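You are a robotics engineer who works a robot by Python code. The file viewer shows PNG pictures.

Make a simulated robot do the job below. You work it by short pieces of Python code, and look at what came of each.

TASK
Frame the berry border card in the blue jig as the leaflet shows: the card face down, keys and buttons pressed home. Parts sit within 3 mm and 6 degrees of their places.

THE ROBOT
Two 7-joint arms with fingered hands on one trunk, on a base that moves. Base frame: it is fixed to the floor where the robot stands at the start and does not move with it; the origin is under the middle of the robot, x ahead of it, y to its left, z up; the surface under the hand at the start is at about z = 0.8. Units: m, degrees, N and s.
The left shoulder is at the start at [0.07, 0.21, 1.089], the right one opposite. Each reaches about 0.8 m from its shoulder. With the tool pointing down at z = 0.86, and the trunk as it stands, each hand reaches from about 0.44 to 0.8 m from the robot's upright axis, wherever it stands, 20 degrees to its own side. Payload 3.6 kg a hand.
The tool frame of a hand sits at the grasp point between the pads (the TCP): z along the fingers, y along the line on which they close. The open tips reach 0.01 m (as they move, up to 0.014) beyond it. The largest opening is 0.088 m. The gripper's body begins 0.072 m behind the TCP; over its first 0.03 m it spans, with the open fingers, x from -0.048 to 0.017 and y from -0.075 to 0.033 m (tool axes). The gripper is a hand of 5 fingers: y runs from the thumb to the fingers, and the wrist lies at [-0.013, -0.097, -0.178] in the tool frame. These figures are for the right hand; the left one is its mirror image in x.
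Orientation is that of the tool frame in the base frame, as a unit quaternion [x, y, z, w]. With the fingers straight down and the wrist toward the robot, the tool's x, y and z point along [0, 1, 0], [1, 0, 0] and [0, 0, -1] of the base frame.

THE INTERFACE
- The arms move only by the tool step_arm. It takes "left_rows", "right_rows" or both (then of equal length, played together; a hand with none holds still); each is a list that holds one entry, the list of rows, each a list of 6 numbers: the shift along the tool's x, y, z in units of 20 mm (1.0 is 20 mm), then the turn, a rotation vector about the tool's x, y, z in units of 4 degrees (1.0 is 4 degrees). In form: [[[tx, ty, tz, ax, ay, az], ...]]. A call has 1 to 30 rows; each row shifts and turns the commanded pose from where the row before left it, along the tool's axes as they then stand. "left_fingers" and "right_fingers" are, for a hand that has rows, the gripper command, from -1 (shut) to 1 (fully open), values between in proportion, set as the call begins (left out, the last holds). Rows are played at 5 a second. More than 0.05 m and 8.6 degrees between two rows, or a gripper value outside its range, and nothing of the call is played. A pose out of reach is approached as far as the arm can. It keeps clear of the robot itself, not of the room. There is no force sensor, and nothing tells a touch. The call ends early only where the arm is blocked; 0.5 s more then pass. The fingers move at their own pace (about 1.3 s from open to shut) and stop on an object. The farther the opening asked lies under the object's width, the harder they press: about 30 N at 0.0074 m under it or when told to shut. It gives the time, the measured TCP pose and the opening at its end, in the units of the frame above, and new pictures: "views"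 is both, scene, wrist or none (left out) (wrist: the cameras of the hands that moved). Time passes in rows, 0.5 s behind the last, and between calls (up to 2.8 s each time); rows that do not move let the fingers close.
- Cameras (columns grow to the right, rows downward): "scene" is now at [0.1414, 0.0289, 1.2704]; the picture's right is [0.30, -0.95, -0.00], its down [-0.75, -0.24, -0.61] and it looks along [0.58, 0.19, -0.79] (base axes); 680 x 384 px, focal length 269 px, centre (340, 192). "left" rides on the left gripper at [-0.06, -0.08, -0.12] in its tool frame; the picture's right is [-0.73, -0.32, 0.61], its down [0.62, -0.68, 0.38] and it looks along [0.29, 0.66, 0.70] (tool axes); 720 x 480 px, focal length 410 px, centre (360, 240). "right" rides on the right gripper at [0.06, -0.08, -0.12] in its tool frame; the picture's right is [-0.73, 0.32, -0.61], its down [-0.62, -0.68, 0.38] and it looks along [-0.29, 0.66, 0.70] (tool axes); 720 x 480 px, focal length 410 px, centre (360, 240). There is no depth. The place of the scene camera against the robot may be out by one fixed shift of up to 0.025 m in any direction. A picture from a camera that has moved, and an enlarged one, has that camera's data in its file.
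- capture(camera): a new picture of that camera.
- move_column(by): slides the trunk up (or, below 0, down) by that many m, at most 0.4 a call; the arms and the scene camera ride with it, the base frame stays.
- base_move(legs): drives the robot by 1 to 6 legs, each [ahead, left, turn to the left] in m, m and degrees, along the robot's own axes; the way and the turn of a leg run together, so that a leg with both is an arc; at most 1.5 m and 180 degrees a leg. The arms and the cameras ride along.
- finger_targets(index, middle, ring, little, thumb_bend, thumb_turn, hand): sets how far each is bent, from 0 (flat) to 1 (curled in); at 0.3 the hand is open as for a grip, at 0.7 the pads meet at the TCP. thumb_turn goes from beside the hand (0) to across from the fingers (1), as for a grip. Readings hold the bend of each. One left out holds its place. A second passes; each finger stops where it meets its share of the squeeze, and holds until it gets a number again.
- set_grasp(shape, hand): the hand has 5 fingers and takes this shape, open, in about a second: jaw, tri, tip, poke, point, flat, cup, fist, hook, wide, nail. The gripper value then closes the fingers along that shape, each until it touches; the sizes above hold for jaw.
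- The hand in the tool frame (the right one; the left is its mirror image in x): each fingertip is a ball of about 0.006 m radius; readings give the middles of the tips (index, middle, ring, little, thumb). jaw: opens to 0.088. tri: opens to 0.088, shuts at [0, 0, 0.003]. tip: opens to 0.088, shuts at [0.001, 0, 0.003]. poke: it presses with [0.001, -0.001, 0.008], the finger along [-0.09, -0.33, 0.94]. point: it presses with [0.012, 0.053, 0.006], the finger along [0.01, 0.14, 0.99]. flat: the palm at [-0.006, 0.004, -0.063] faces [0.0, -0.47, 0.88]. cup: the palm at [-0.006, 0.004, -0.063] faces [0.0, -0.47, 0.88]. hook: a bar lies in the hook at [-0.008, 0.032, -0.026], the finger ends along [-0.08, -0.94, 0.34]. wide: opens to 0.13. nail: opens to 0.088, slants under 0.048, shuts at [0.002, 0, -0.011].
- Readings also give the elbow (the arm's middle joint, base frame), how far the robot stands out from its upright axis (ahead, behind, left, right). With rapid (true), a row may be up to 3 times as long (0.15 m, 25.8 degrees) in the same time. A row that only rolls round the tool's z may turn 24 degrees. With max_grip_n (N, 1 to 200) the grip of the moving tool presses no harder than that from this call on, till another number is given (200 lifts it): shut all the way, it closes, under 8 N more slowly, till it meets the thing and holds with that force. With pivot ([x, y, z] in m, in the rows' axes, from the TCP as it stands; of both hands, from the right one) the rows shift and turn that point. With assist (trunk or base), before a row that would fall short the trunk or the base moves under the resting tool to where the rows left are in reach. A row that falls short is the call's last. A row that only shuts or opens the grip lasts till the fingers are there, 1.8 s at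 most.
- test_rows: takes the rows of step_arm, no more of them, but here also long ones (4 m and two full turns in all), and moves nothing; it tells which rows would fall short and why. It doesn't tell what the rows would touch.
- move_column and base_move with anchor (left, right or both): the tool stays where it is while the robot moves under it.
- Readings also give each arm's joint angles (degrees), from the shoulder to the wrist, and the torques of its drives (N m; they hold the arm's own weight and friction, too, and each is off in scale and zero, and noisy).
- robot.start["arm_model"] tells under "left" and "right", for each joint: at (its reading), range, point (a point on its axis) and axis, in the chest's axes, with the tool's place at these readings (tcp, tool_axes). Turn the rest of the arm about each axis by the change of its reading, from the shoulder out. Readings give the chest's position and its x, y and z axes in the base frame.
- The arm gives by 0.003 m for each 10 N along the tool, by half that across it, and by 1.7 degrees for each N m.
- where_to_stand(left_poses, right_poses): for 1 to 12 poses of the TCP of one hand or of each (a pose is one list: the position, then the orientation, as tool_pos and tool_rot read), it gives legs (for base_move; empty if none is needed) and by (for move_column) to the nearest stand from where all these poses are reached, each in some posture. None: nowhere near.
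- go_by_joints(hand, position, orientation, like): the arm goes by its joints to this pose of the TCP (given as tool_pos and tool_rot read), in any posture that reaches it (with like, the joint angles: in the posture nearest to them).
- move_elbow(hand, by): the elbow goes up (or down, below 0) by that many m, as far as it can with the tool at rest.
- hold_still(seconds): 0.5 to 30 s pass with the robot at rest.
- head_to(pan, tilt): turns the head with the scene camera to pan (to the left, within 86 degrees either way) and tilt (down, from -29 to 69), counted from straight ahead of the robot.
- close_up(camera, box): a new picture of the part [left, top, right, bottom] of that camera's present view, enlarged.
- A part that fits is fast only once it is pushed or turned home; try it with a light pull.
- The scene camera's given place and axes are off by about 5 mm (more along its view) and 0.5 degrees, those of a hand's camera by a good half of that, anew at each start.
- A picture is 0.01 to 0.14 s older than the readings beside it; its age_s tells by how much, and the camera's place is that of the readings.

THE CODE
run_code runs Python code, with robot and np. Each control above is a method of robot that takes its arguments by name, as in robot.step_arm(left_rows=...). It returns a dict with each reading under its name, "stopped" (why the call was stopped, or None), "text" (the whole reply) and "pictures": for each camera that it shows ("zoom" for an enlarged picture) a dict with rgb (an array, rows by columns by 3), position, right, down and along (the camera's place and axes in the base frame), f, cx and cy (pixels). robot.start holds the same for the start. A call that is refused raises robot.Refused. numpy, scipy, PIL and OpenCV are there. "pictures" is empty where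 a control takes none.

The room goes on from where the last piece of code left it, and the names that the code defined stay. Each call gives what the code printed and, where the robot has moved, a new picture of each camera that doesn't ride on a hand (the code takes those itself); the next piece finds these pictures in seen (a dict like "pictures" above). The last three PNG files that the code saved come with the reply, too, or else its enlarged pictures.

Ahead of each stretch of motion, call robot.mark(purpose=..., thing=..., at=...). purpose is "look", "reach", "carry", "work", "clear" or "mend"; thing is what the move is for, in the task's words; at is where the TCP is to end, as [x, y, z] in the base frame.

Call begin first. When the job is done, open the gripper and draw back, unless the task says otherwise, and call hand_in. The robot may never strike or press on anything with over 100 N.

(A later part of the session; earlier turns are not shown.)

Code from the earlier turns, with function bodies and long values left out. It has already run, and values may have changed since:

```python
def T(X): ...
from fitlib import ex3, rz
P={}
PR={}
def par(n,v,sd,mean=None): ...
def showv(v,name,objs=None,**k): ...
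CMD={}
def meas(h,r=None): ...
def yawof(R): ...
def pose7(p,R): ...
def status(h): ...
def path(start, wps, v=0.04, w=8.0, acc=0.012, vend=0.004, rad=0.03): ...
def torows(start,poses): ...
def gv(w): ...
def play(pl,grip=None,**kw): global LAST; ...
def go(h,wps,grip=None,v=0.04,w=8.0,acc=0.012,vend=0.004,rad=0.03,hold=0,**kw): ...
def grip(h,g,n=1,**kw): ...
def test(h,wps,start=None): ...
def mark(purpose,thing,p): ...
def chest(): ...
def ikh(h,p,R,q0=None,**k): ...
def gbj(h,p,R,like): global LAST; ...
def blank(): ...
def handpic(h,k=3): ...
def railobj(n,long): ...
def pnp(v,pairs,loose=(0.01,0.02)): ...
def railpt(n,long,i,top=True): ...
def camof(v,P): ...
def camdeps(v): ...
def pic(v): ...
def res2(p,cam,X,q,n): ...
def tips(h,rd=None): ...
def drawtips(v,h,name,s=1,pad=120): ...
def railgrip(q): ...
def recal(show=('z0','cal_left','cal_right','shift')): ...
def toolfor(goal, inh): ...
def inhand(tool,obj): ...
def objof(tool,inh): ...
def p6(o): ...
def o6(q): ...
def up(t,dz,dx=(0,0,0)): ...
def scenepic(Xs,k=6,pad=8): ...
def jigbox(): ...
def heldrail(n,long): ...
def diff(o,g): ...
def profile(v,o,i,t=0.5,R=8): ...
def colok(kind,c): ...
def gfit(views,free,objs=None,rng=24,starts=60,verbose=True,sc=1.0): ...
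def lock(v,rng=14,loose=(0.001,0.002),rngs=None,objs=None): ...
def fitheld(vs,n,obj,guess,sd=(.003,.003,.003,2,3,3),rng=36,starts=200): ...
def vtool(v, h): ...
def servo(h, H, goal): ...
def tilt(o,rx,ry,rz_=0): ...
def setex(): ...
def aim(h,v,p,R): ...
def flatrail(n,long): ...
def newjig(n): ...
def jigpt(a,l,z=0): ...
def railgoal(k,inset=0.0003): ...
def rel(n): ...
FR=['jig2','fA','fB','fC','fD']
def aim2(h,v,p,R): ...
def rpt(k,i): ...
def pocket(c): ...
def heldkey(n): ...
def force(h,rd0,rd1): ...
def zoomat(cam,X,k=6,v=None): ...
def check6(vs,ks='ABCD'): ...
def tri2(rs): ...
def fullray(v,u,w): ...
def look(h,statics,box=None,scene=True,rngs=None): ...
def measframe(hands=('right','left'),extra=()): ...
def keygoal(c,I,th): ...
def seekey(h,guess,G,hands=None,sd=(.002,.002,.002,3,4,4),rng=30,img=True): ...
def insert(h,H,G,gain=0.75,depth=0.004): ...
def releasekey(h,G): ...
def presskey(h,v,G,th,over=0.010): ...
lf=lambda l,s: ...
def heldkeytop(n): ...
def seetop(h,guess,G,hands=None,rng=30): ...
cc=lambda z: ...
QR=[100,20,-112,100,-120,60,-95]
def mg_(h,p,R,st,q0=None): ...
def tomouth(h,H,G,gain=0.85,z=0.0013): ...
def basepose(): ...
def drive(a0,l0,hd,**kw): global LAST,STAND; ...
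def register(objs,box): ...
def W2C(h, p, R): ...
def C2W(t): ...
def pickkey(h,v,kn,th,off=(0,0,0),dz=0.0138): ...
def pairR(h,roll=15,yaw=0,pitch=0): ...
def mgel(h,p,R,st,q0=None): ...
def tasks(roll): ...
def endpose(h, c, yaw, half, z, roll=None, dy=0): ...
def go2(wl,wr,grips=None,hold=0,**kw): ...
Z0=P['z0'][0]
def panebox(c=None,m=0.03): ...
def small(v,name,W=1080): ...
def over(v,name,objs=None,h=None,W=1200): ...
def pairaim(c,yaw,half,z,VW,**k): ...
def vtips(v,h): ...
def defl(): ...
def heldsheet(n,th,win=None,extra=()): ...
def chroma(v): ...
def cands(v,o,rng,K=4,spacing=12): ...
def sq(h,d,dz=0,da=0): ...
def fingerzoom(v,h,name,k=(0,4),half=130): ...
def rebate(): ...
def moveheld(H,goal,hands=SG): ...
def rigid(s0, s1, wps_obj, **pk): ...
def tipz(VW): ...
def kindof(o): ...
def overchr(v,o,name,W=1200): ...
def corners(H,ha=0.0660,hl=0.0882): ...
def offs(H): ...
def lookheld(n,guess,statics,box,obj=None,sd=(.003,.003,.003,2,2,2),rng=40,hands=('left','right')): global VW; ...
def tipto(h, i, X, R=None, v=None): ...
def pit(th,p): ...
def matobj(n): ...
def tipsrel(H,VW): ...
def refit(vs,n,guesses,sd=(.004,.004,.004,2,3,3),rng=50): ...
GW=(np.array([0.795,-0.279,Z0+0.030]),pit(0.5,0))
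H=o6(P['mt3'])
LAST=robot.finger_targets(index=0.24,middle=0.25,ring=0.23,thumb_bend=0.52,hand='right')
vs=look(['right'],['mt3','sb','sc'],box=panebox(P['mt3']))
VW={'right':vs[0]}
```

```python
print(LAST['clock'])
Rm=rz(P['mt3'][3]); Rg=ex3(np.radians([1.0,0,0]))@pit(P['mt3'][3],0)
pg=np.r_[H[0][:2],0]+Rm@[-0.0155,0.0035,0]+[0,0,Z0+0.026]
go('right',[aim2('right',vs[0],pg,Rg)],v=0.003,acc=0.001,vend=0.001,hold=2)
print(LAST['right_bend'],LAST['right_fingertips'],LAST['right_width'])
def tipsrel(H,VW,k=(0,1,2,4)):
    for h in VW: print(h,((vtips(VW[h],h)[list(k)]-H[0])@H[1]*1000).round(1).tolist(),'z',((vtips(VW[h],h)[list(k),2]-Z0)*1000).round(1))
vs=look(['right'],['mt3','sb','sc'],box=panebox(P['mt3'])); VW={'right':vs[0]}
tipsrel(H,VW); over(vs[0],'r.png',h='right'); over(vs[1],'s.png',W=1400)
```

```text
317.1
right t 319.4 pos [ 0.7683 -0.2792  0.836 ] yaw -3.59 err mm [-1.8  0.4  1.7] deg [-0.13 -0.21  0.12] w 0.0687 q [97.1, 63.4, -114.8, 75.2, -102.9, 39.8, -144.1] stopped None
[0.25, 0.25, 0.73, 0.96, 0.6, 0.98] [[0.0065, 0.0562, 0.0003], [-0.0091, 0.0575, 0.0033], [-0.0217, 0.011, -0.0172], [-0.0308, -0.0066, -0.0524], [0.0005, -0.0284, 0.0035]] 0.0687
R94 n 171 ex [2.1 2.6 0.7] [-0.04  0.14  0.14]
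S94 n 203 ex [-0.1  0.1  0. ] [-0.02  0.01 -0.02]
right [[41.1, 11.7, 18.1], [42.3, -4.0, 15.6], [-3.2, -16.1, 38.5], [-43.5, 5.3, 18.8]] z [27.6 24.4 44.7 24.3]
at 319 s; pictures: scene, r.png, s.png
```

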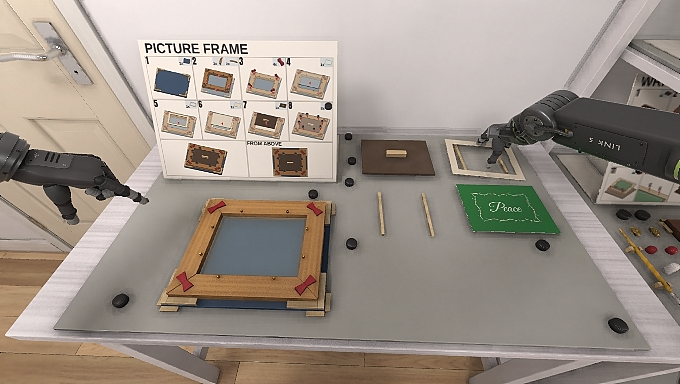

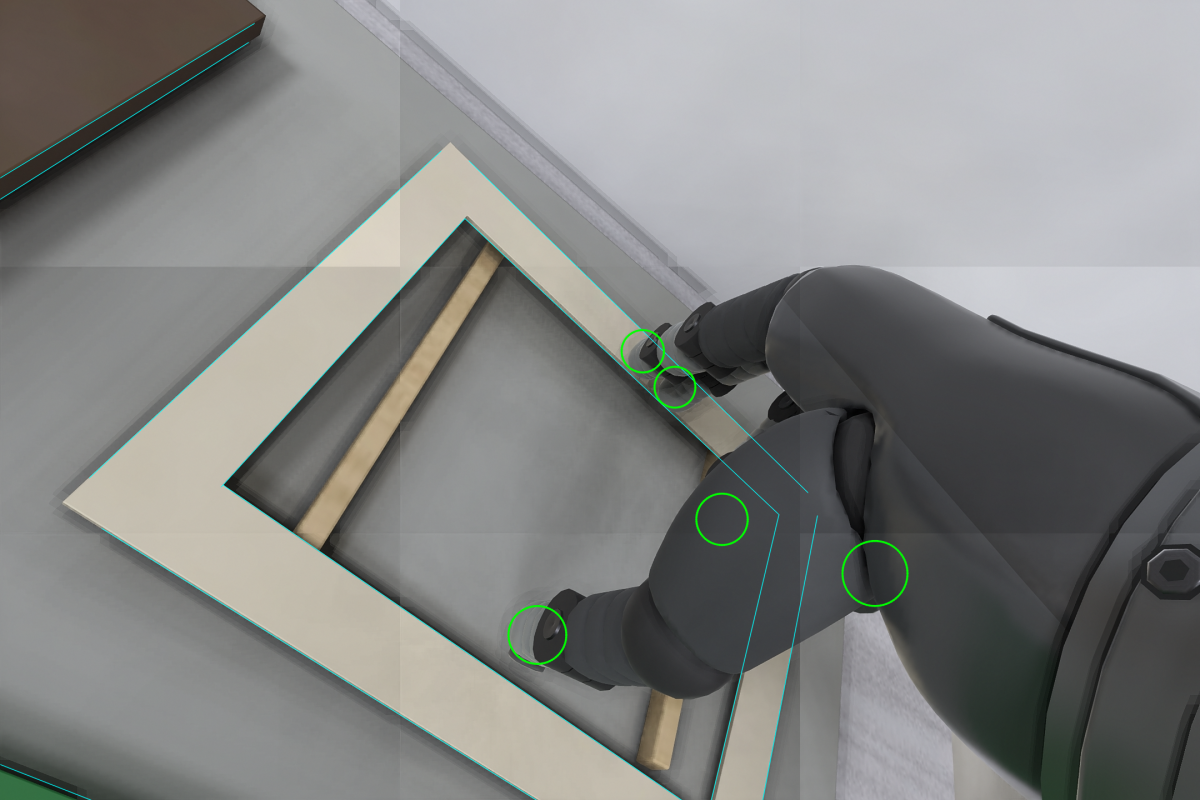

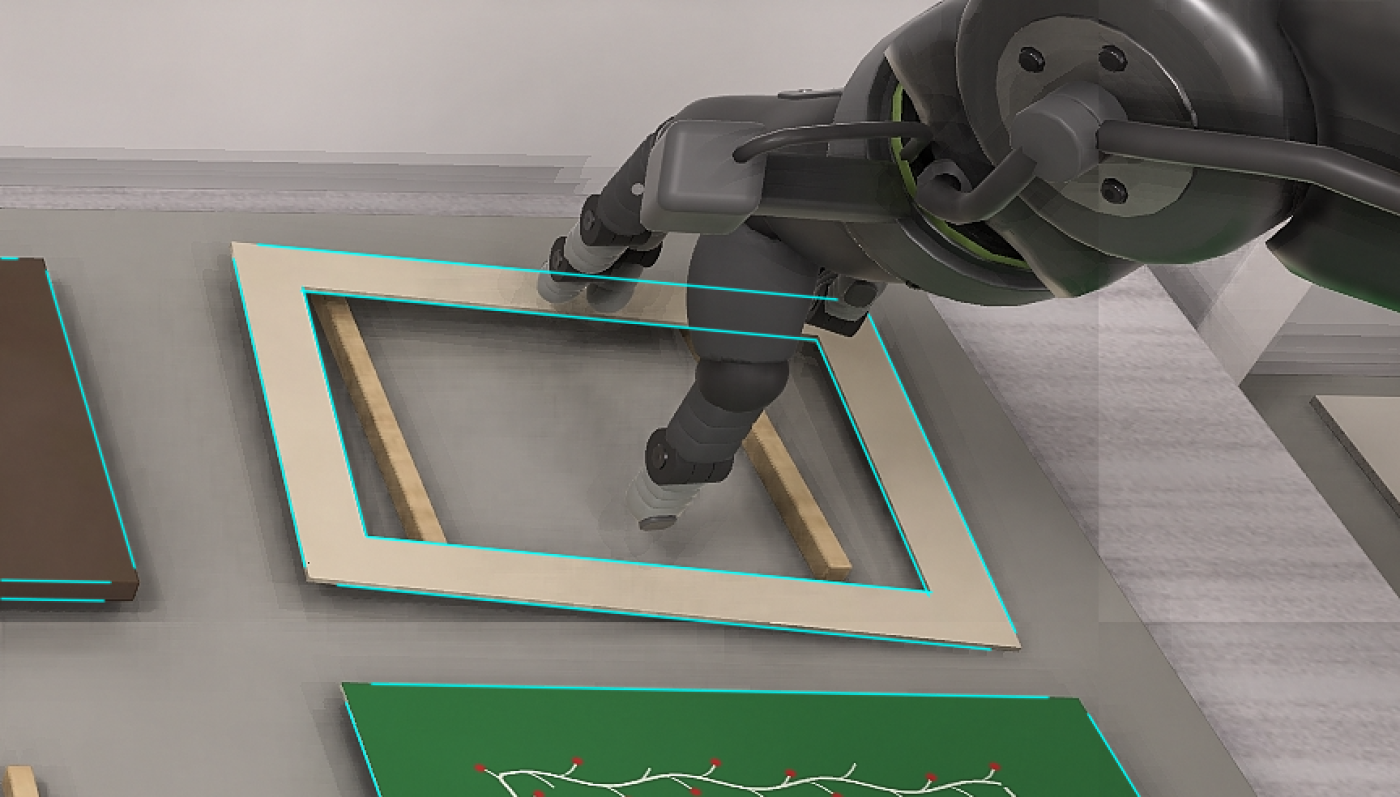

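```python
def triv(va,ua,Wa,vb,ub,Wb):
    o=[]
    for v,u,W in((va,ua,Wa),(vb,ub,Wb)):
        pc=pic(v); s=pc['rgb'].shape[1]/W; d=pc['right']*(u[0]*s-pc['cx'])/pc['f']+pc['down']*(u[1]*s-pc['cy'])/pc['f']+pc['along']; o.append((pc['position'],d/np.linalg.norm(d)))
    A=sum(np.eye(3)-np.outer(d,d) for p,d in o); b=sum((np.eye(3)-np.outer(d,d))@p for p,d in o); X=np.linalg.solve(A,b)
    return X,np.linalg.norm(np.cross(X-o[0][0],o[0][1]))*2
p,R=vtool(vs[0],'right')
for n,ua,ub in(('iDIP',(655,345),(556,262)),('iPIP',(692,322),(589,218)),('tIP',(552,630),(657,455)),('tnail',(526,662),(657,522))):
    X,e=triv(vs[0],ua,1200,vs[1],ub,1400); print(n,((X-p)@R*1000).round(1),round(e*1000,1))
z=zoomat('left',meas('right')[0],k=6); 
```

```text
iDIP [ 5.8 57.6 -3.8] 1.0
iPIP [ 11.8  41.1 -30.1] 0.4
tIP [  8.2 -34.5 -15.5] 1.3
tnail [ -1.1 -32.9   7.2] 0.5
at 319 s; pictures: 2026_zoom.png
```

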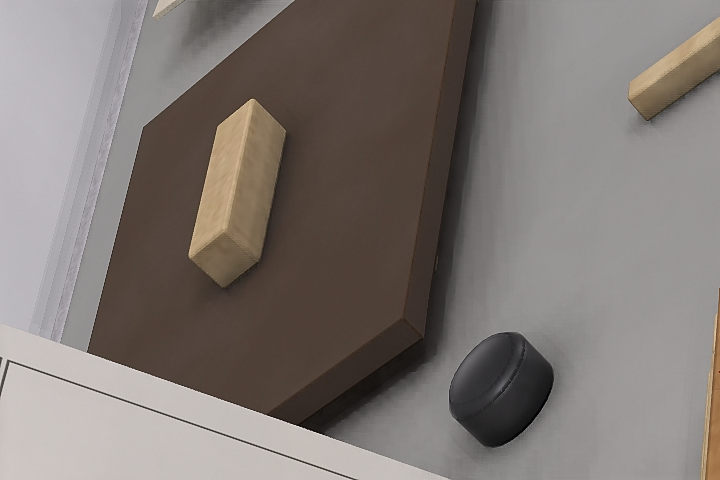

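```python
Hm=o6(P['mt3']); Xb=Hm[0]+Hm[1]@[0.0575,0,0]; print(Xb,Xb[2]-Z0)
GF=(np.r_[Xb[:2],Z0+0.0105],ex3(np.radians([1.0,0,0]))@pit(P['mt3'][3],1.0))
print(ikh('right',*GF)); test('right',[up(GF,0.02),GF,(GF[0]+[-0.04,0,0.10],GF[1]),(GF[0]+[-0.11,0,0.16],GF[1])])
for p_ in ([0.447,0.237,0.955],[0.53,0.237,0.92],[0.575,0.237,0.848]): print(ikh('right',p_,pit(0,0),q0=QR)[1:3],ikh('right',p_,pit(0,-8),q0=QR)[1:3])
blank()
```

```text
[ 0.8415 -0.287   0.8183] 0.009716379736742442
(array([  79.7443,   45.9815,  -89.8719,   39.3688,  -94.1562,   42.1903, -170.0029]), np.float64(1.3248289111131784e-16), np.float64(1.9970722092849655), array([ 0.453 , -0.2834,  1.0456]))
every row is in reach
right fingertips at the last pose, as now bent (base frame): [[0.83, -0.1, 0.98], [0.834, -0.114, 0.977], [0.79, -0.135, 0.996], [0.773, -0.148, 1.031], [0.748, -0.118, 0.976]]
(np.float64(2.7905405269899103e-16), np.float64(12.145188169280274)) (np.float64(2.6747140502858993e-16), np.float64(13.278080678657247))
(np.float64(2.3103600971542936e-16), np.float64(12.799473960950252)) (np.float64(2.4381660748173866e-16), np.float64(13.5371065645284))
(np.float64(5.1862851003148824e-17), np.float64(12.825723877549308)) (np.float64(1.634874667213909e-16), np.float64(13.982991172750474))
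at 319 s; pictures: scene
```

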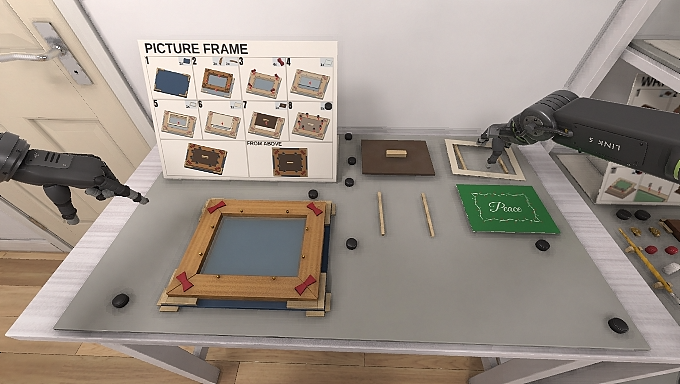

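```python
GF=(GF[0],ex3(np.radians([1.0,0,0]))@pit(P['mt3'][3],2.0))
mark('reach','cream mat',GF[0])
LAST=robot.set_grasp(shape='tri',hand='right')
t=aim2('right',vs[0],*up(GF,0.017))
go('right',[up(CMD['right'],0.004,(0.03,0,0)),t],grip=gv(0.034),v=0.012,acc=0.004,hold=1)
print(LAST['right_bend'],LAST['right_fingertips'],T(LAST['right_elbow']))
vs=look(['right'],['mt3','sb','sc'],box=panebox(P['mt3'])); VW={'right':vs[0]}
tipsrel(Hm,VW); over(vs[0],'r.png',h='right'); over(vs[1],'s.png',W=1400)
```

```text
right t 322.4 pos [ 0.8421 -0.2879  0.8336] yaw -3.52 err mm [-0.9  0.5 -0.4] deg [0.08 0.13 0.23] w 0.0338 q [88.1, 47.9, -106.6, 43.7, -84.4, 38.2, -167.8] stopped None
[0.55, 0.55, 0.95, 0.96, 0.55, 1.0] [[0.0066, 0.0228, 0.0036], [-0.0065, 0.0235, 0.0026], [-0.0202, -0.0063, -0.0462], [-0.0302, -0.0075, -0.0518], [-0.0001, -0.0236, 0.0027]] [ 0.4515 -0.2919  1.0723]
R95 n 72 ex [ 1.8  2.6 -0.2] [ 0.04 -0.    0.08]
S95 n 214 ex [-0.1  0.   0. ] [-0.01  0.01 -0.01]
right [[81.6, 7.5, 10.8], [82.4, -5.5, 12.2], [53.3, -18.0, 61.7], [35.3, 0.7, 12.5]] z [21.9 22.7 70.2 21.2]
at 322 s; pictures: scene, r.png, s.png
```

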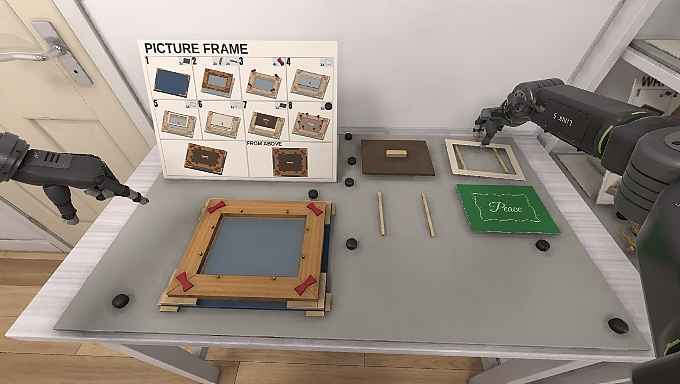

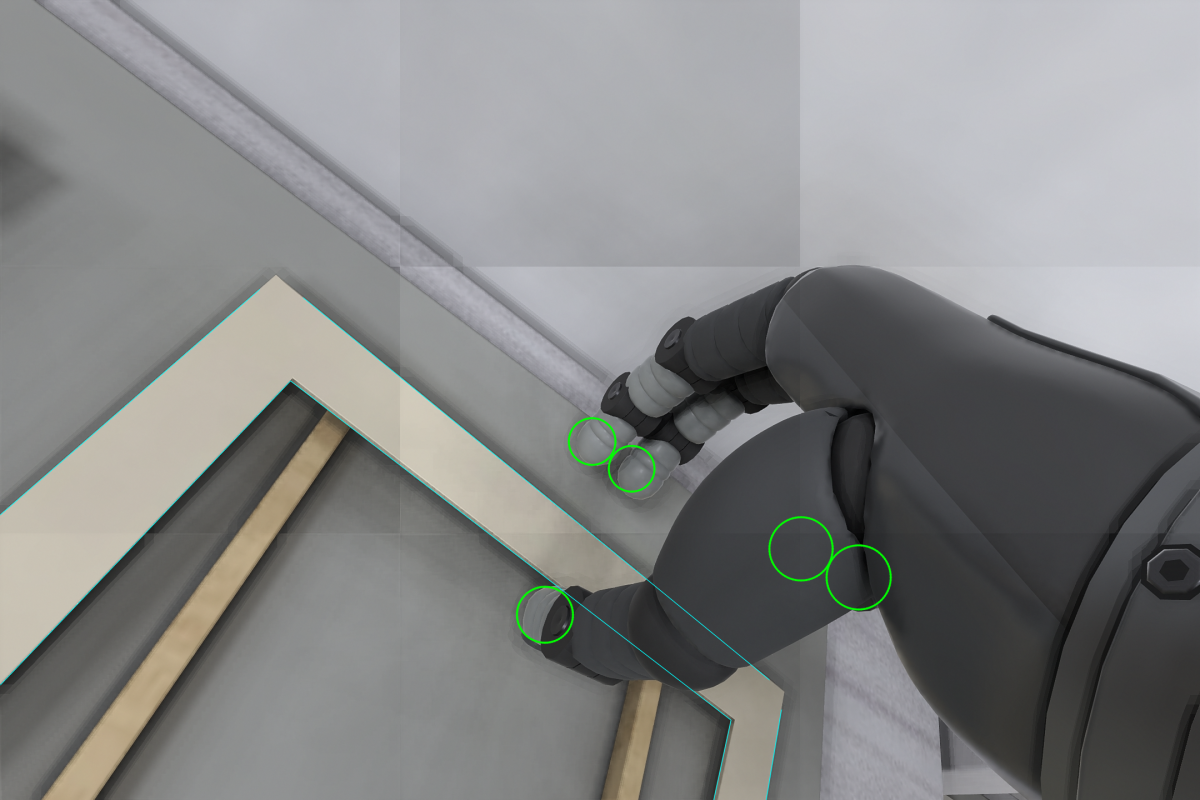

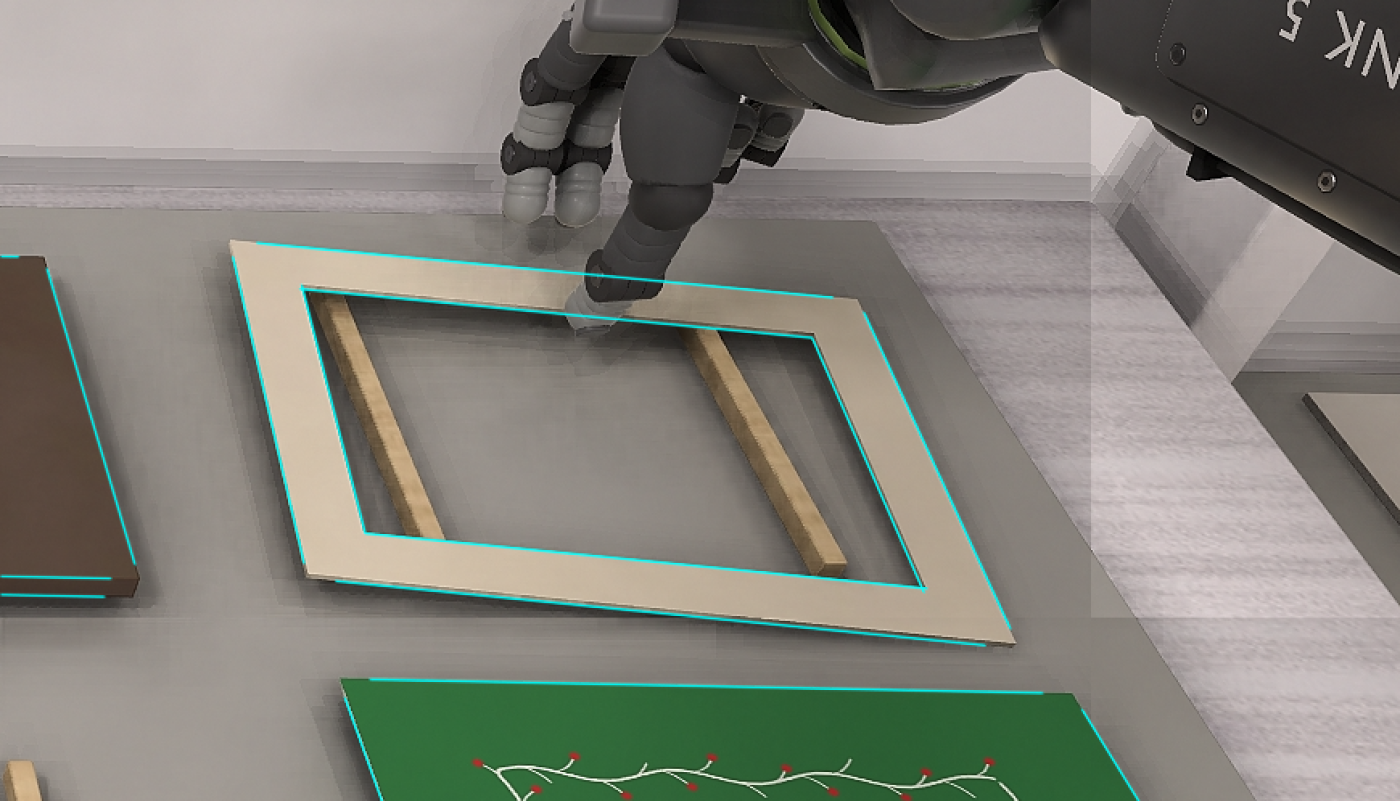

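```python
Rg=ex3(np.radians([2.0,0,0]))@pit(P['mt3'][3],0.3)
go('right',[(CMD['right'][0]+[-0.001,-0.0008,-0.0142],Rg)],v=0.005,acc=0.002,vend=0.0015,hold=1)
vs=look(['right'],['mt3','sb','sc'],box=panebox(P['mt3'])); VW={'right':vs[0]}
tipsrel(Hm,VW); over(vs[0],'r.png',h='right'); over(vs[1],'s.png',W=1400)
```

```text
right t 323.8 pos [ 0.8407 -0.2887  0.821 ] yaw -3.52 err mm [-1.4  0.5  1.2] deg [-0.2  -0.38  0.2 ] w 0.0338 q [85.5, 46.1, -104.6, 39.4, -81.2, 38.7, -171.9] stopped None
R96 n 72 ex [ 1.9  0.5 -0.4] [ 0.09  0.02 -0.06]
S96 n 211 ex [-0.1  0.   0. ] [-0.01  0.01 -0.02]
right [[79.7, 3.9, -2.3], [80.5, -9.2, -1.2], [52.4, -22.3, 48.8], [33.4, -2.9, 0.2]] z [ 8.5  9.1 57.1  8.8]
at 324 s; pictures: scene, r.png, s.png
```

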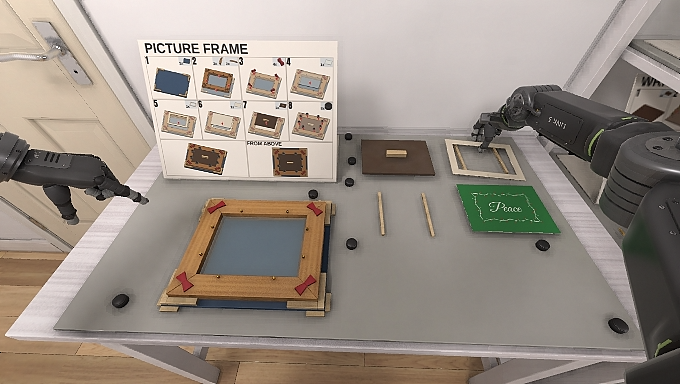

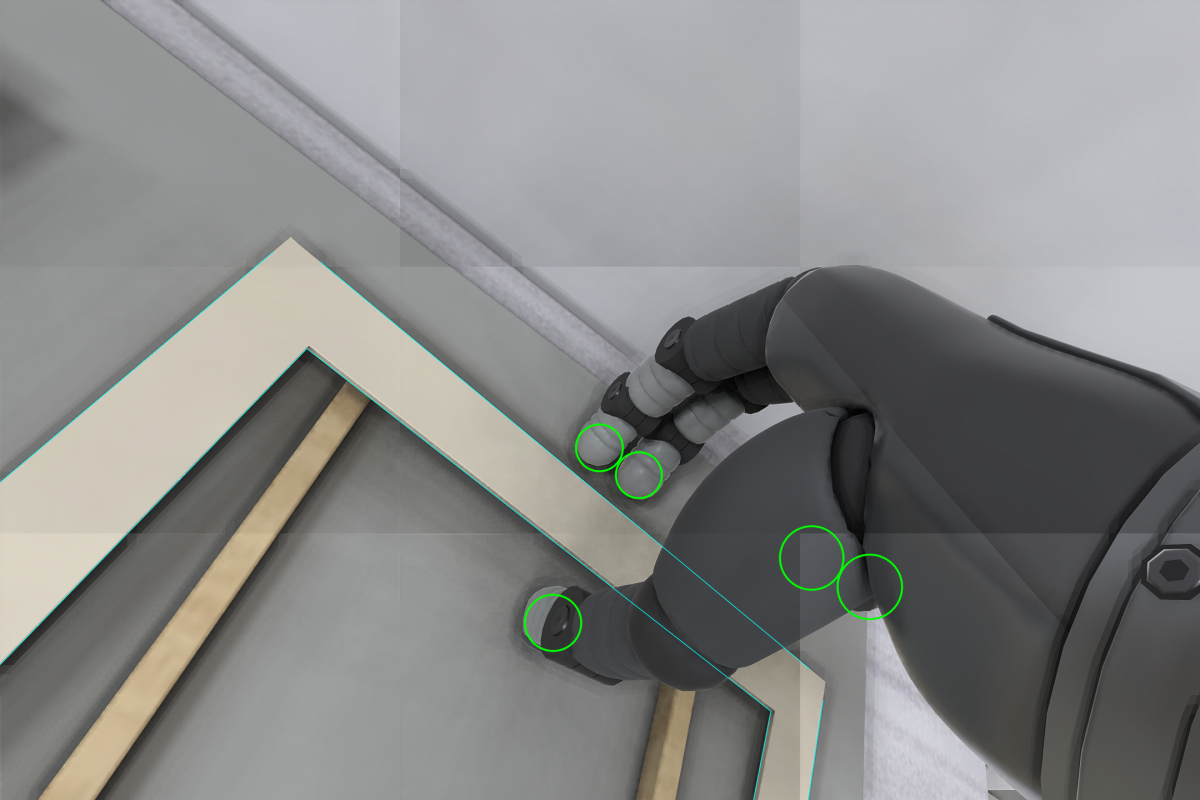

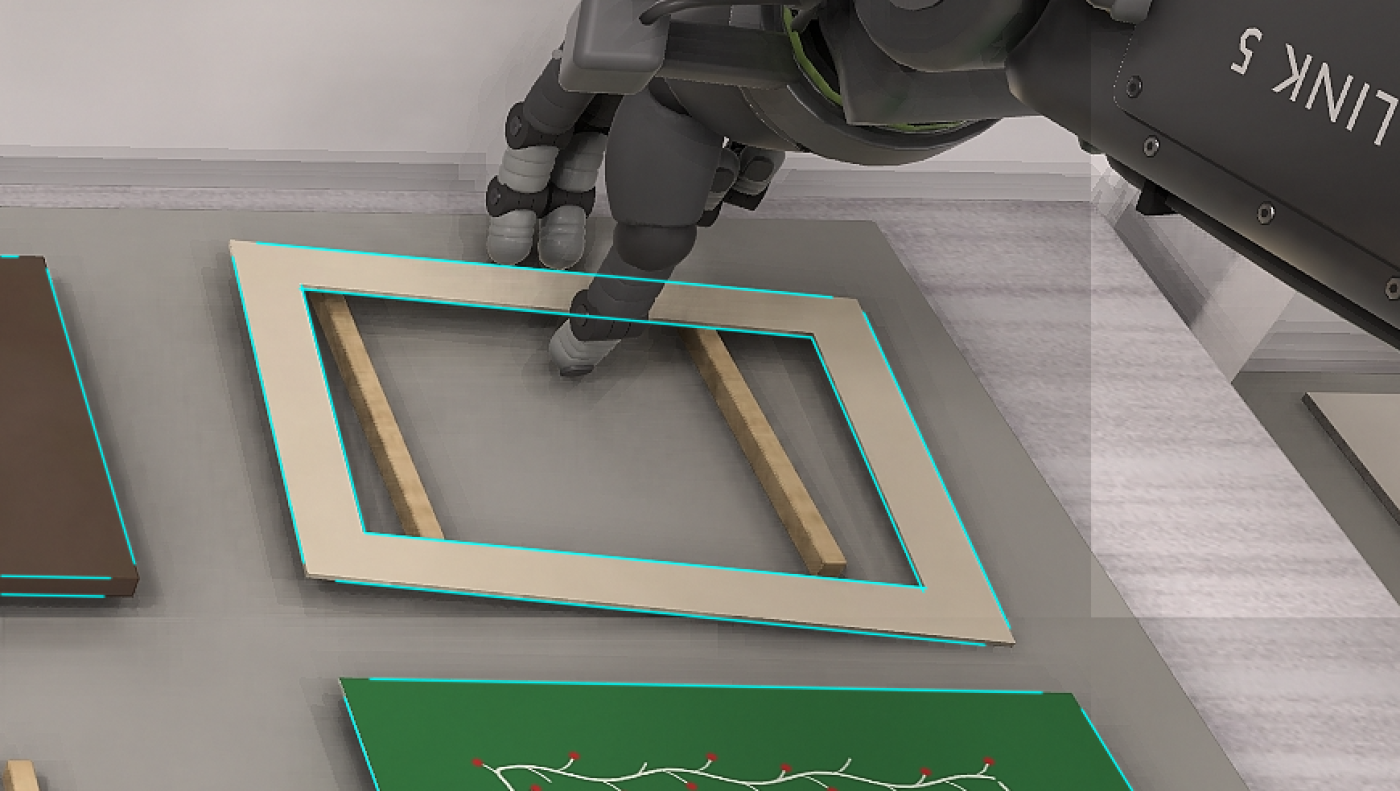

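```python
go('right',[up(CMD['right'],0.0,(0.0012,0.0015,0))],grip=gv(0.0195),v=0.001,acc=0.001,vend=0.001,hold=2)
go('right',[up(CMD['right'],-0.0018)],v=0.001,acc=0.001,vend=0.001)
print(LAST['right_fingertips'])
grip('right',-1,1,max_grip_n=10); print(LAST['right_fingertips'])
vs,H=lookheld('mt4',Hm,['sb','sc'],panebox(P['mt3']),obj=matobj('mt4'),hands=('right',),sd=(.003,.002,.002,2,2,3),rng=50)
print(((corners(H)[:,2]-Z0)*1000).round(1))
over(vs[0],'r.png',h='right'); over(vs[1],'s.png',W=1400)
```

```text
right t 325.1 pos [ 0.8427 -0.2874  0.8191] yaw -3.52 err mm [-0.5  0.3 -0.7] deg [-0.2  -0.38  0.2 ] w 0.0177 q [85.4, 45.7, -104.5, 38.9, -81.0, 38.8, -172.0] stopped None
right t 325.9 pos [ 0.8427 -0.2877  0.8197] yaw -3.52 err mm [-0.6 -0.   1.7] deg [-0.2  -0.38  0.2 ] w 0.0172 q [82.7, 45.8, -98.1, 38.4, -85.7, 40.1, -172.0] stopped None
[[0.0073, 0.0163, 0.0041], [-0.0067, 0.016, 0.0043], [-0.0202, -0.0063, -0.0462], [-0.0305, -0.0072, -0.052], [-0.0001, -0.0161, 0.0035]]
right t 326.7 pos [ 0.8421 -0.2864  0.82  ] yaw -3.52 err mm [-1.2  1.4  2. ] deg [-0.2  -0.38  0.2 ] w 0.0087 q [82.7, 45.8, -98.1, 38.5, -85.7, 40.2, -171.9] stopped None
[[0.0078, 0.0109, 0.0034], [-0.0075, 0.0118, 0.0031], [-0.0214, -0.0055, -0.0461], [-0.031, -0.0068, -0.0526], [-0.0005, -0.014, 0.0032]]
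no edges
R97 n 0 ex [0. 0. 0.] [0. 0. 0.]
S97 n 57 ex [-0.1  0.   0.1] [-0.01  0.01  0.01]
R97.mt4:36/39(0.7) S97.mt4:138/156(0.4)
mt4 [ 0.7807 -0.2831  0.8185 -1.1359  0.5398  0.2785] sd [0.0002 0.0002 0.0002 0.0627 0.069  0.0725] vs guess [-3.52  0.11  2.68  2.58 -2.18  2.76]
R97.mt4:52/58(0.4) S97.sb:23/23(0.7) S97.sc:34/34(0.1) S97.mt4:151/155(0.3)
[ 0.783  -0.2847  0.8167 -1.2519  0.3278 -0.1501]
right [[70.3, 7.5, -0.3], [70.6, -7.8, -0.4], [52.3, -22.3, 48.2], [45.1, 0.2, -0.5]] z [ 8.   7.8 56.3  7.7]
[8.8 7.8 7.4 8.4]
at 327 s; pictures: scene, r.png, s.png
```

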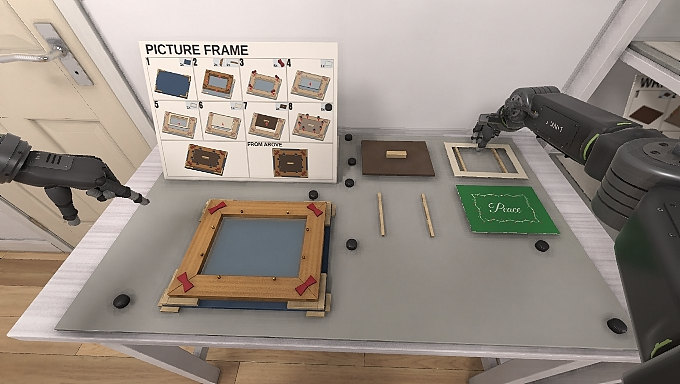

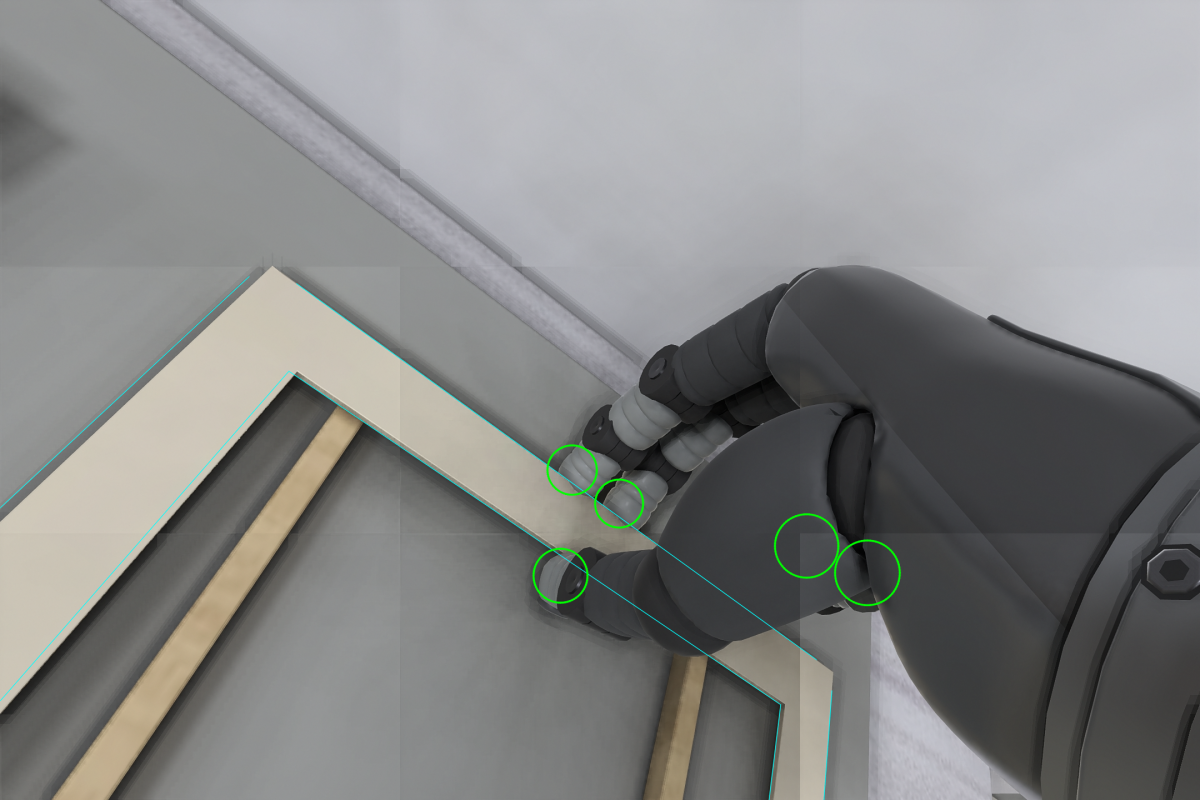

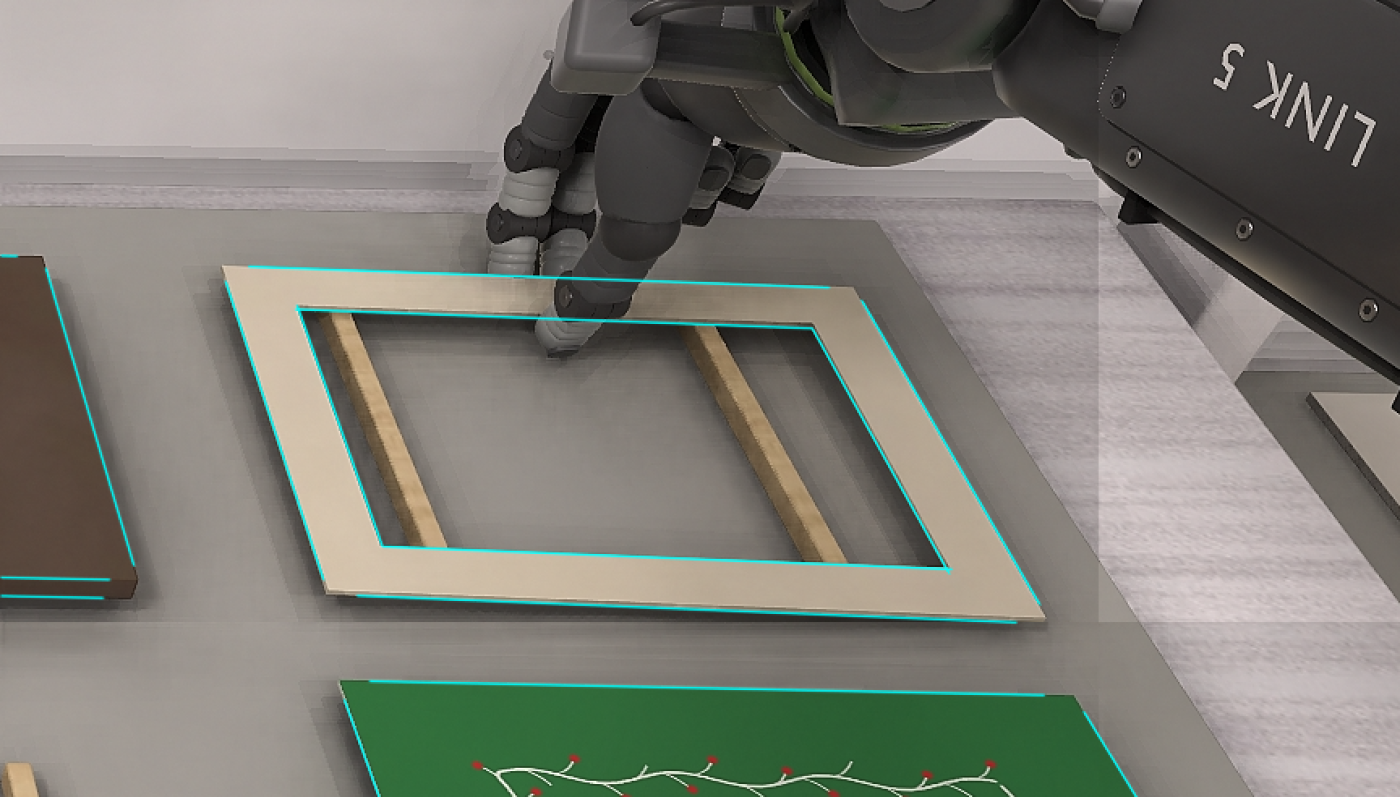

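```python
def pxz(v,u,W,z):
    pc=pic(v); s=pc['rgb'].shape[1]/W; d=pc['right']*(u[0]*s-pc['cx'])/pc['f']+pc['down']*(u[1]*s-pc['cy'])/pc['f']+pc['along']; return pc['position']+d*(z-pc['position'][2])/d[2]
print(pxz('S93',(1035,700),1740,Z0+0.0068),pxz('R94',(655,763),1200,Z0+0.0068),pxz('R90',(357,448),1200,Z0+0.0068),pxz('R90',(535,213),1200,Z0+0.0068))
PR['ex_'+vs[0]]=(np.array([0.0019,0.0012,-0.0002,0.001,0,0]),np.array([.0004,.0007,.0004,.001,.001,.001])); P['ex_'+vs[0]]=PR['ex_'+vs[0]][0].copy()
par('mt4',P['mt4'],(.002,.002,.002,1,1,1)); gfit(vs,['mt4','ex_'+vs[0]],None,30,300); gfit(vs,['mt4','ex_'+vs[0]],None,10,30)
H=o6(P['mt4']); print(P['mt4'].round(4),P['ex_'+vs[0]].round(4),((corners(H)[:,2]-Z0)*1000).round(1)); tipsrel(H,VW)
z=zoomat('right',meas('right')[0]+[0,0,-0.003],k=5,v=vs[0])
```

```text
[ 0.7354 -0.3278  0.8154] [ 0.7351 -0.3268  0.8154] [ 0.7343 -0.228   0.8154] [ 0.8507 -0.2272  0.8154]
R97.mt4:72/75(0.2) S97.sb:23/23(0.7) S97.sc:34/34(0.1) S97.mt4:149/155(0.2)
R97.mt4:72/75(0.2) S97.sb:23/23(0.7) S97.sc:34/34(0.1) S97.mt4:149/155(0.2)
[ 0.7843 -0.2854  0.8155 -1.4068  0.1639 -0.2081] [ 0.0022  0.0022 -0.0001  0.0012 -0.0002  0.0007] [7.4 6.9 6.4 6.9]
right [[69.5, 8.8, 0.9], [69.9, -6.6, 0.8], [51.7, -21.3, 49.4], [44.3, 1.4, 0.7]] z [ 8.1  7.9 56.4  7.8]
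at 327 s; pictures: 2081_zoom.png
```

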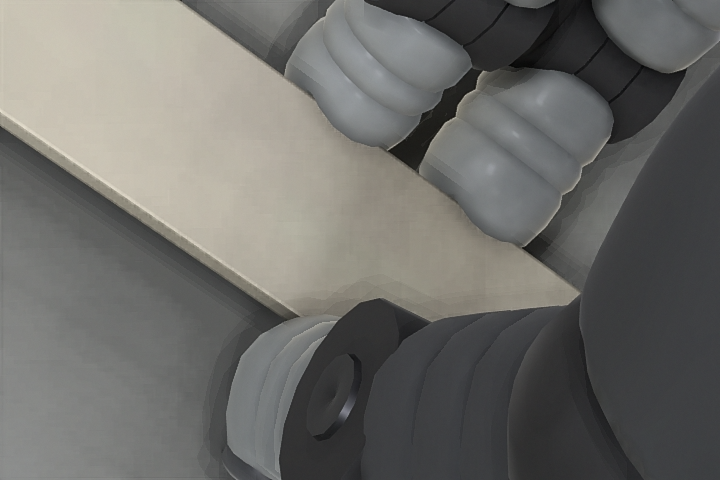

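```python
Hm=H; Xb=Hm[0]+Hm[1]@[0.0575,0,0]
GN=(np.r_[Xb[:2],Z0-0.0035],pit(P['mt4'][3],3.0))
grip('right',gv(0.030),3)
go('right',[(CMD['right'][0]+[0,0,0.008],GN[1])],v=0.004,acc=0.003)
LAST=robot.set_grasp(shape='nail',hand='right')
grip('right',gv(0.027),5); print(LAST['right_fingertips'])
t=(CMD['right'][0]+GN[0]-(meas('right')[0]+[0.0005,0.0008,0]),GN[1]); test('right',[t])
vs,H=lookheld('mt5',Hm,['sb','sc'],panebox(P['mt3']),obj=matobj('mt5'),hands=('right',),sd=(.002,.002,.0007,1,2,2),rng=50)
print(((corners(H)[:,2]-Z0)*1000).round(1))
over(vs[0],'r.png',h='right'); over(vs[1],'s.png',W=1400)
```

```text
right t 328.8 pos [ 0.8426 -0.2882  0.8191] yaw -3.52 err mm [-0.7 -0.5  1.1] deg [-0.2  -0.38  0.2 ] w 0.0285 q [82.6, 45.7, -98.1, 38.3, -85.6, 40.1, -172.1] stopped None
right t 329.9 pos [ 0.8426 -0.2874  0.8258] yaw -1.63 err mm [-0.6  0.3 -0.2] deg [ 0.11 -0.03 -0.22] w 0.0299 q [84.0, 48.4, -99.7, 44.0, -89.4, 37.5, -169.2] stopped None
right t 333.1 pos [ 0.8427 -0.2873  0.8259] yaw -1.56 err mm [-0.6  0.4 -0.1] deg [ 0.17 -0.12 -0.14] w 0.0271 q [84.0, 48.4, -99.7, 44.0, -89.4, 37.5, -169.3] stopped None
[[0.0026, 0.0189, -0.0112], [-0.0073, -0.0035, -0.0405], [-0.0208, -0.0065, -0.0459], [-0.0304, -0.0064, -0.0508], [0.0014, -0.02, -0.0113]]
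every row is in reach
right fingertips at the last pose, as now bent (base frame): [[0.902, -0.085, 0.818], [0.881, -0.099, 0.845], [0.88, -0.113, 0.851], [0.881, -0.123, 0.856], [0.864, -0.094, 0.817]]
no edges
R98 n 0 ex [0. 0. 0.] [0. 0. 0.]
S98 n 57 ex [-0.1  0.   0. ] [-0.01  0.02  0.01]
R98.mt5:31/53(0.8) S98.mt5:117/135(0.5)
mt5 [ 0.7882 -0.283   0.8163 -5.9622  1.8729  0.1566] sd [0.0001 0.     0.0001 0.0614 0.0751 0.0707] vs guess [ 3.9   2.45  0.76 -4.56  1.71  0.36]
R98.mt5:69/71(0.4) S98.sb:23/23(0.7) S98.sc:34/34(0.2) S98.mt5:146/149(0.2)
[ 0.7891 -0.2804  0.816  -8.4551  0.0446 -0.0464]
right [[71.9, 6.1, 22.2], [49.3, -6.7, 50.2], [47.7, -20.5, 55.4], [33.4, 0.3, 20.2]] z [29.6 57.6 62.8 27.6]
[7.5 7.3 7.2 7.4]
at 333 s; pictures: scene, r.png, s.png
```

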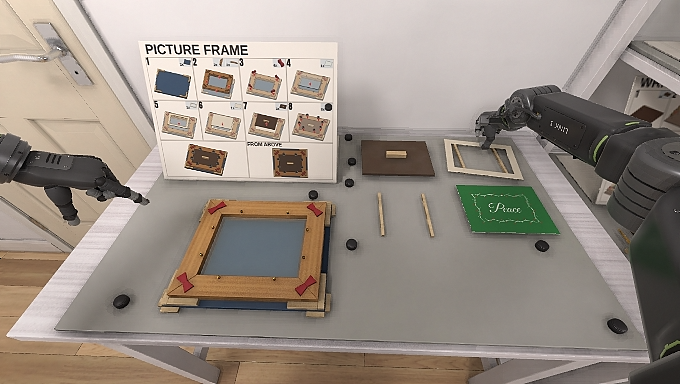

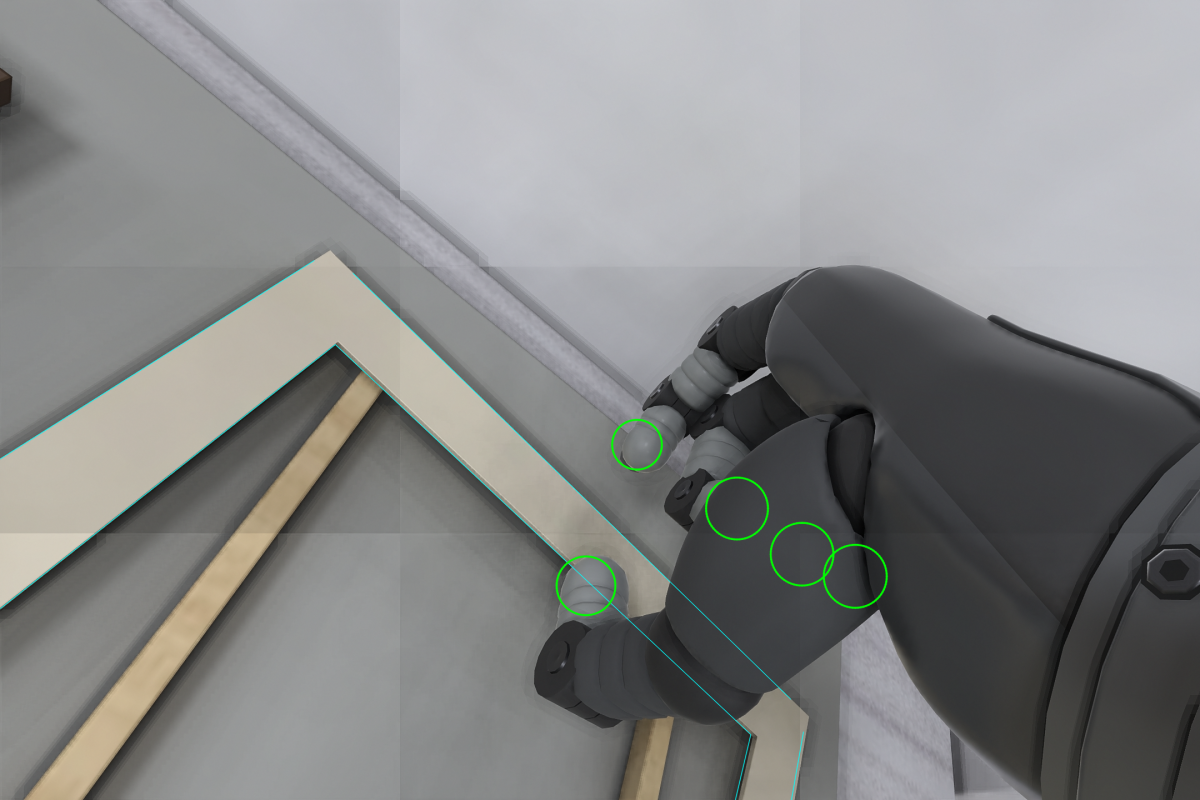

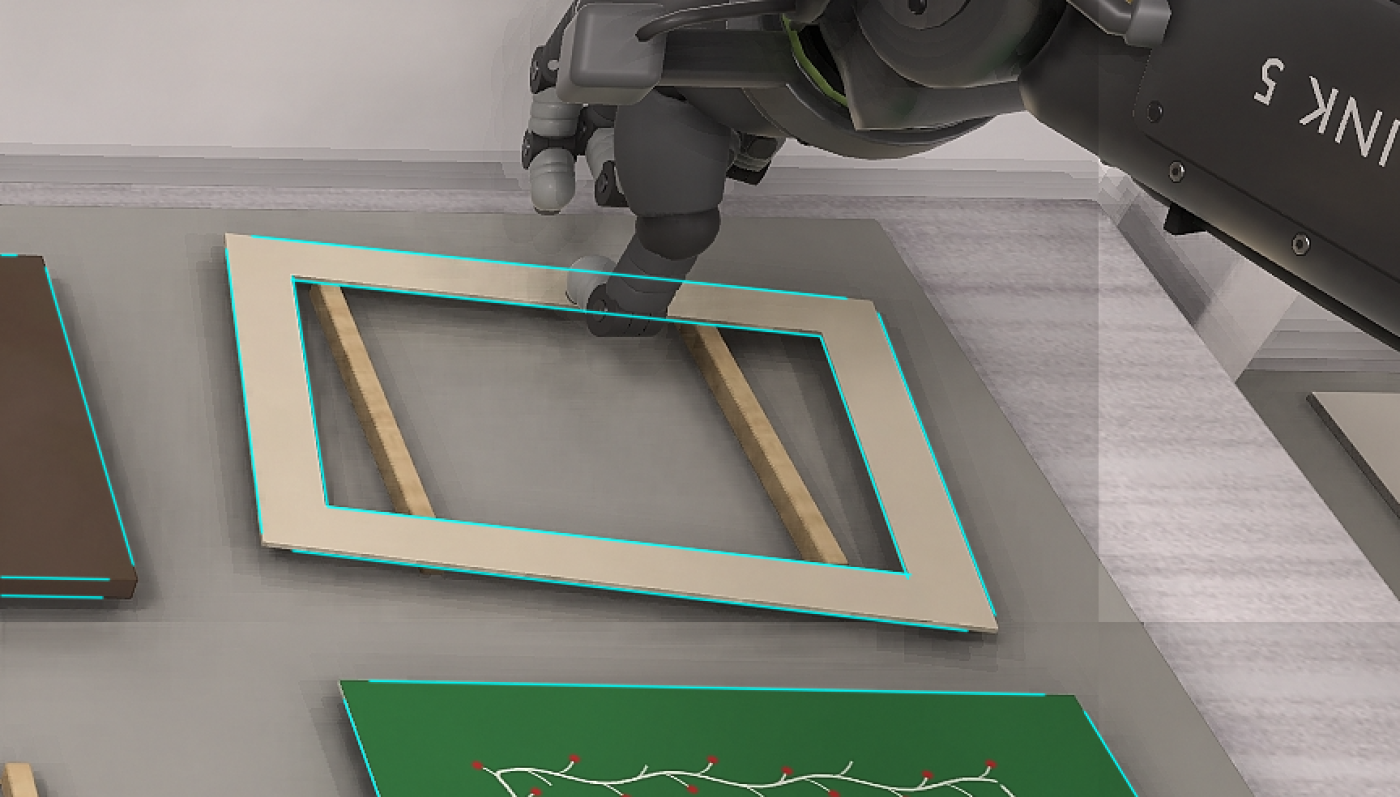

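```python
def fixex(v,e=(0.0020,0.0018,-0.0002,0.001,0,0)):
    PR['ex_'+v]=(np.array(e),np.array([.0005,.0007,.0004,.001,.001,.001])); P['ex_'+v]=np.array(e)
fixex(vs[0]); par('mt5',[0.7891,-0.2804,Z0+0.0068,-8.45,0,0],(.002,.002,.0003,1,.2,.2)); gfit(vs,['mt5','ex_'+vs[0]],None,30,300); gfit(vs,['mt5','ex_'+vs[0]],None,10,30)
Hm=o6(P['mt5']); print(P['mt5'].round(4),P['ex_'+vs[0]].round(4)); tipsrel(Hm,VW,(0,4))
Xb=Hm[0]+Hm[1]@[0.0575,0,0]; Rg=pit(P['mt5'][3],2.0); tm=np.array(LAST['right_fingertips'])[[0,4]].mean(0)
GN=(np.r_[Xb[:2],Z0+0.0078]-Rg@tm,Rg); print(GN[0]); t=aim2('right',vs[0],*GN); test('right',[up(t,0.012),t])
go('right',[up(t,0.014),t],v=0.005,acc=0.002,vend=0.0015,rad=0.004,hold=1)
vs=look(['right'],['mt5','sb','sc'],box=panebox(P['mt5'])); VW={'right':vs[0]}
tipsrel(Hm,VW,(0,4)); over(vs[0],'r.png',h='right'); over(vs[1],'s.png',W=1400)
```

```text
R98.mt5:71/72(0.3) S98.sb:23/23(0.7) S98.sc:34/34(0.2) S98.mt5:146/148(0.2)
R98.mt5:71/72(0.3) S98.sb:23/23(0.7) S98.sc:34/34(0.2) S98.mt5:146/148(0.2)
[ 0.7894 -0.2805  0.8157 -8.6153 -0.0752 -0.037 ] [ 0.0026  0.0016 -0.0006  0.0017  0.0001  0.0002]
right [[72.4, 6.3, 21.5], [34.0, 0.4, 19.5]] z [28.7 26.6]
[ 0.8468 -0.2912  0.8052]
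every row is in reach
right fingertips at the last pose, as now bent (base frame): [[0.908, -0.09, 0.818], [0.886, -0.101, 0.846], [0.884, -0.115, 0.852], [0.883, -0.125, 0.857], [0.869, -0.094, 0.818]]
right t 334.7 pos [ 0.8475 -0.2913  0.8077] yaw -8.38 err mm [1.  0.5 1.6] deg [ 0.12 -0.22  0.24] w 0.0271 q [82.6, 45.3, -101.9, 40.0, -92.9, 37.0, -159.9] stopped None
R99 n 71 ex [ 0.3  1.1 -0.5] [0.08 0.09 0.  ]
S99 n 203 ex [-0.1  0.2  0.1] [-0.02  0.02 -0.01]
right [[76.1, 0.0, 2.9], [37.2, -1.3, 1.6]] z [10.1  8.8]
at 335 s; pictures: scene, r.png, s.png
```

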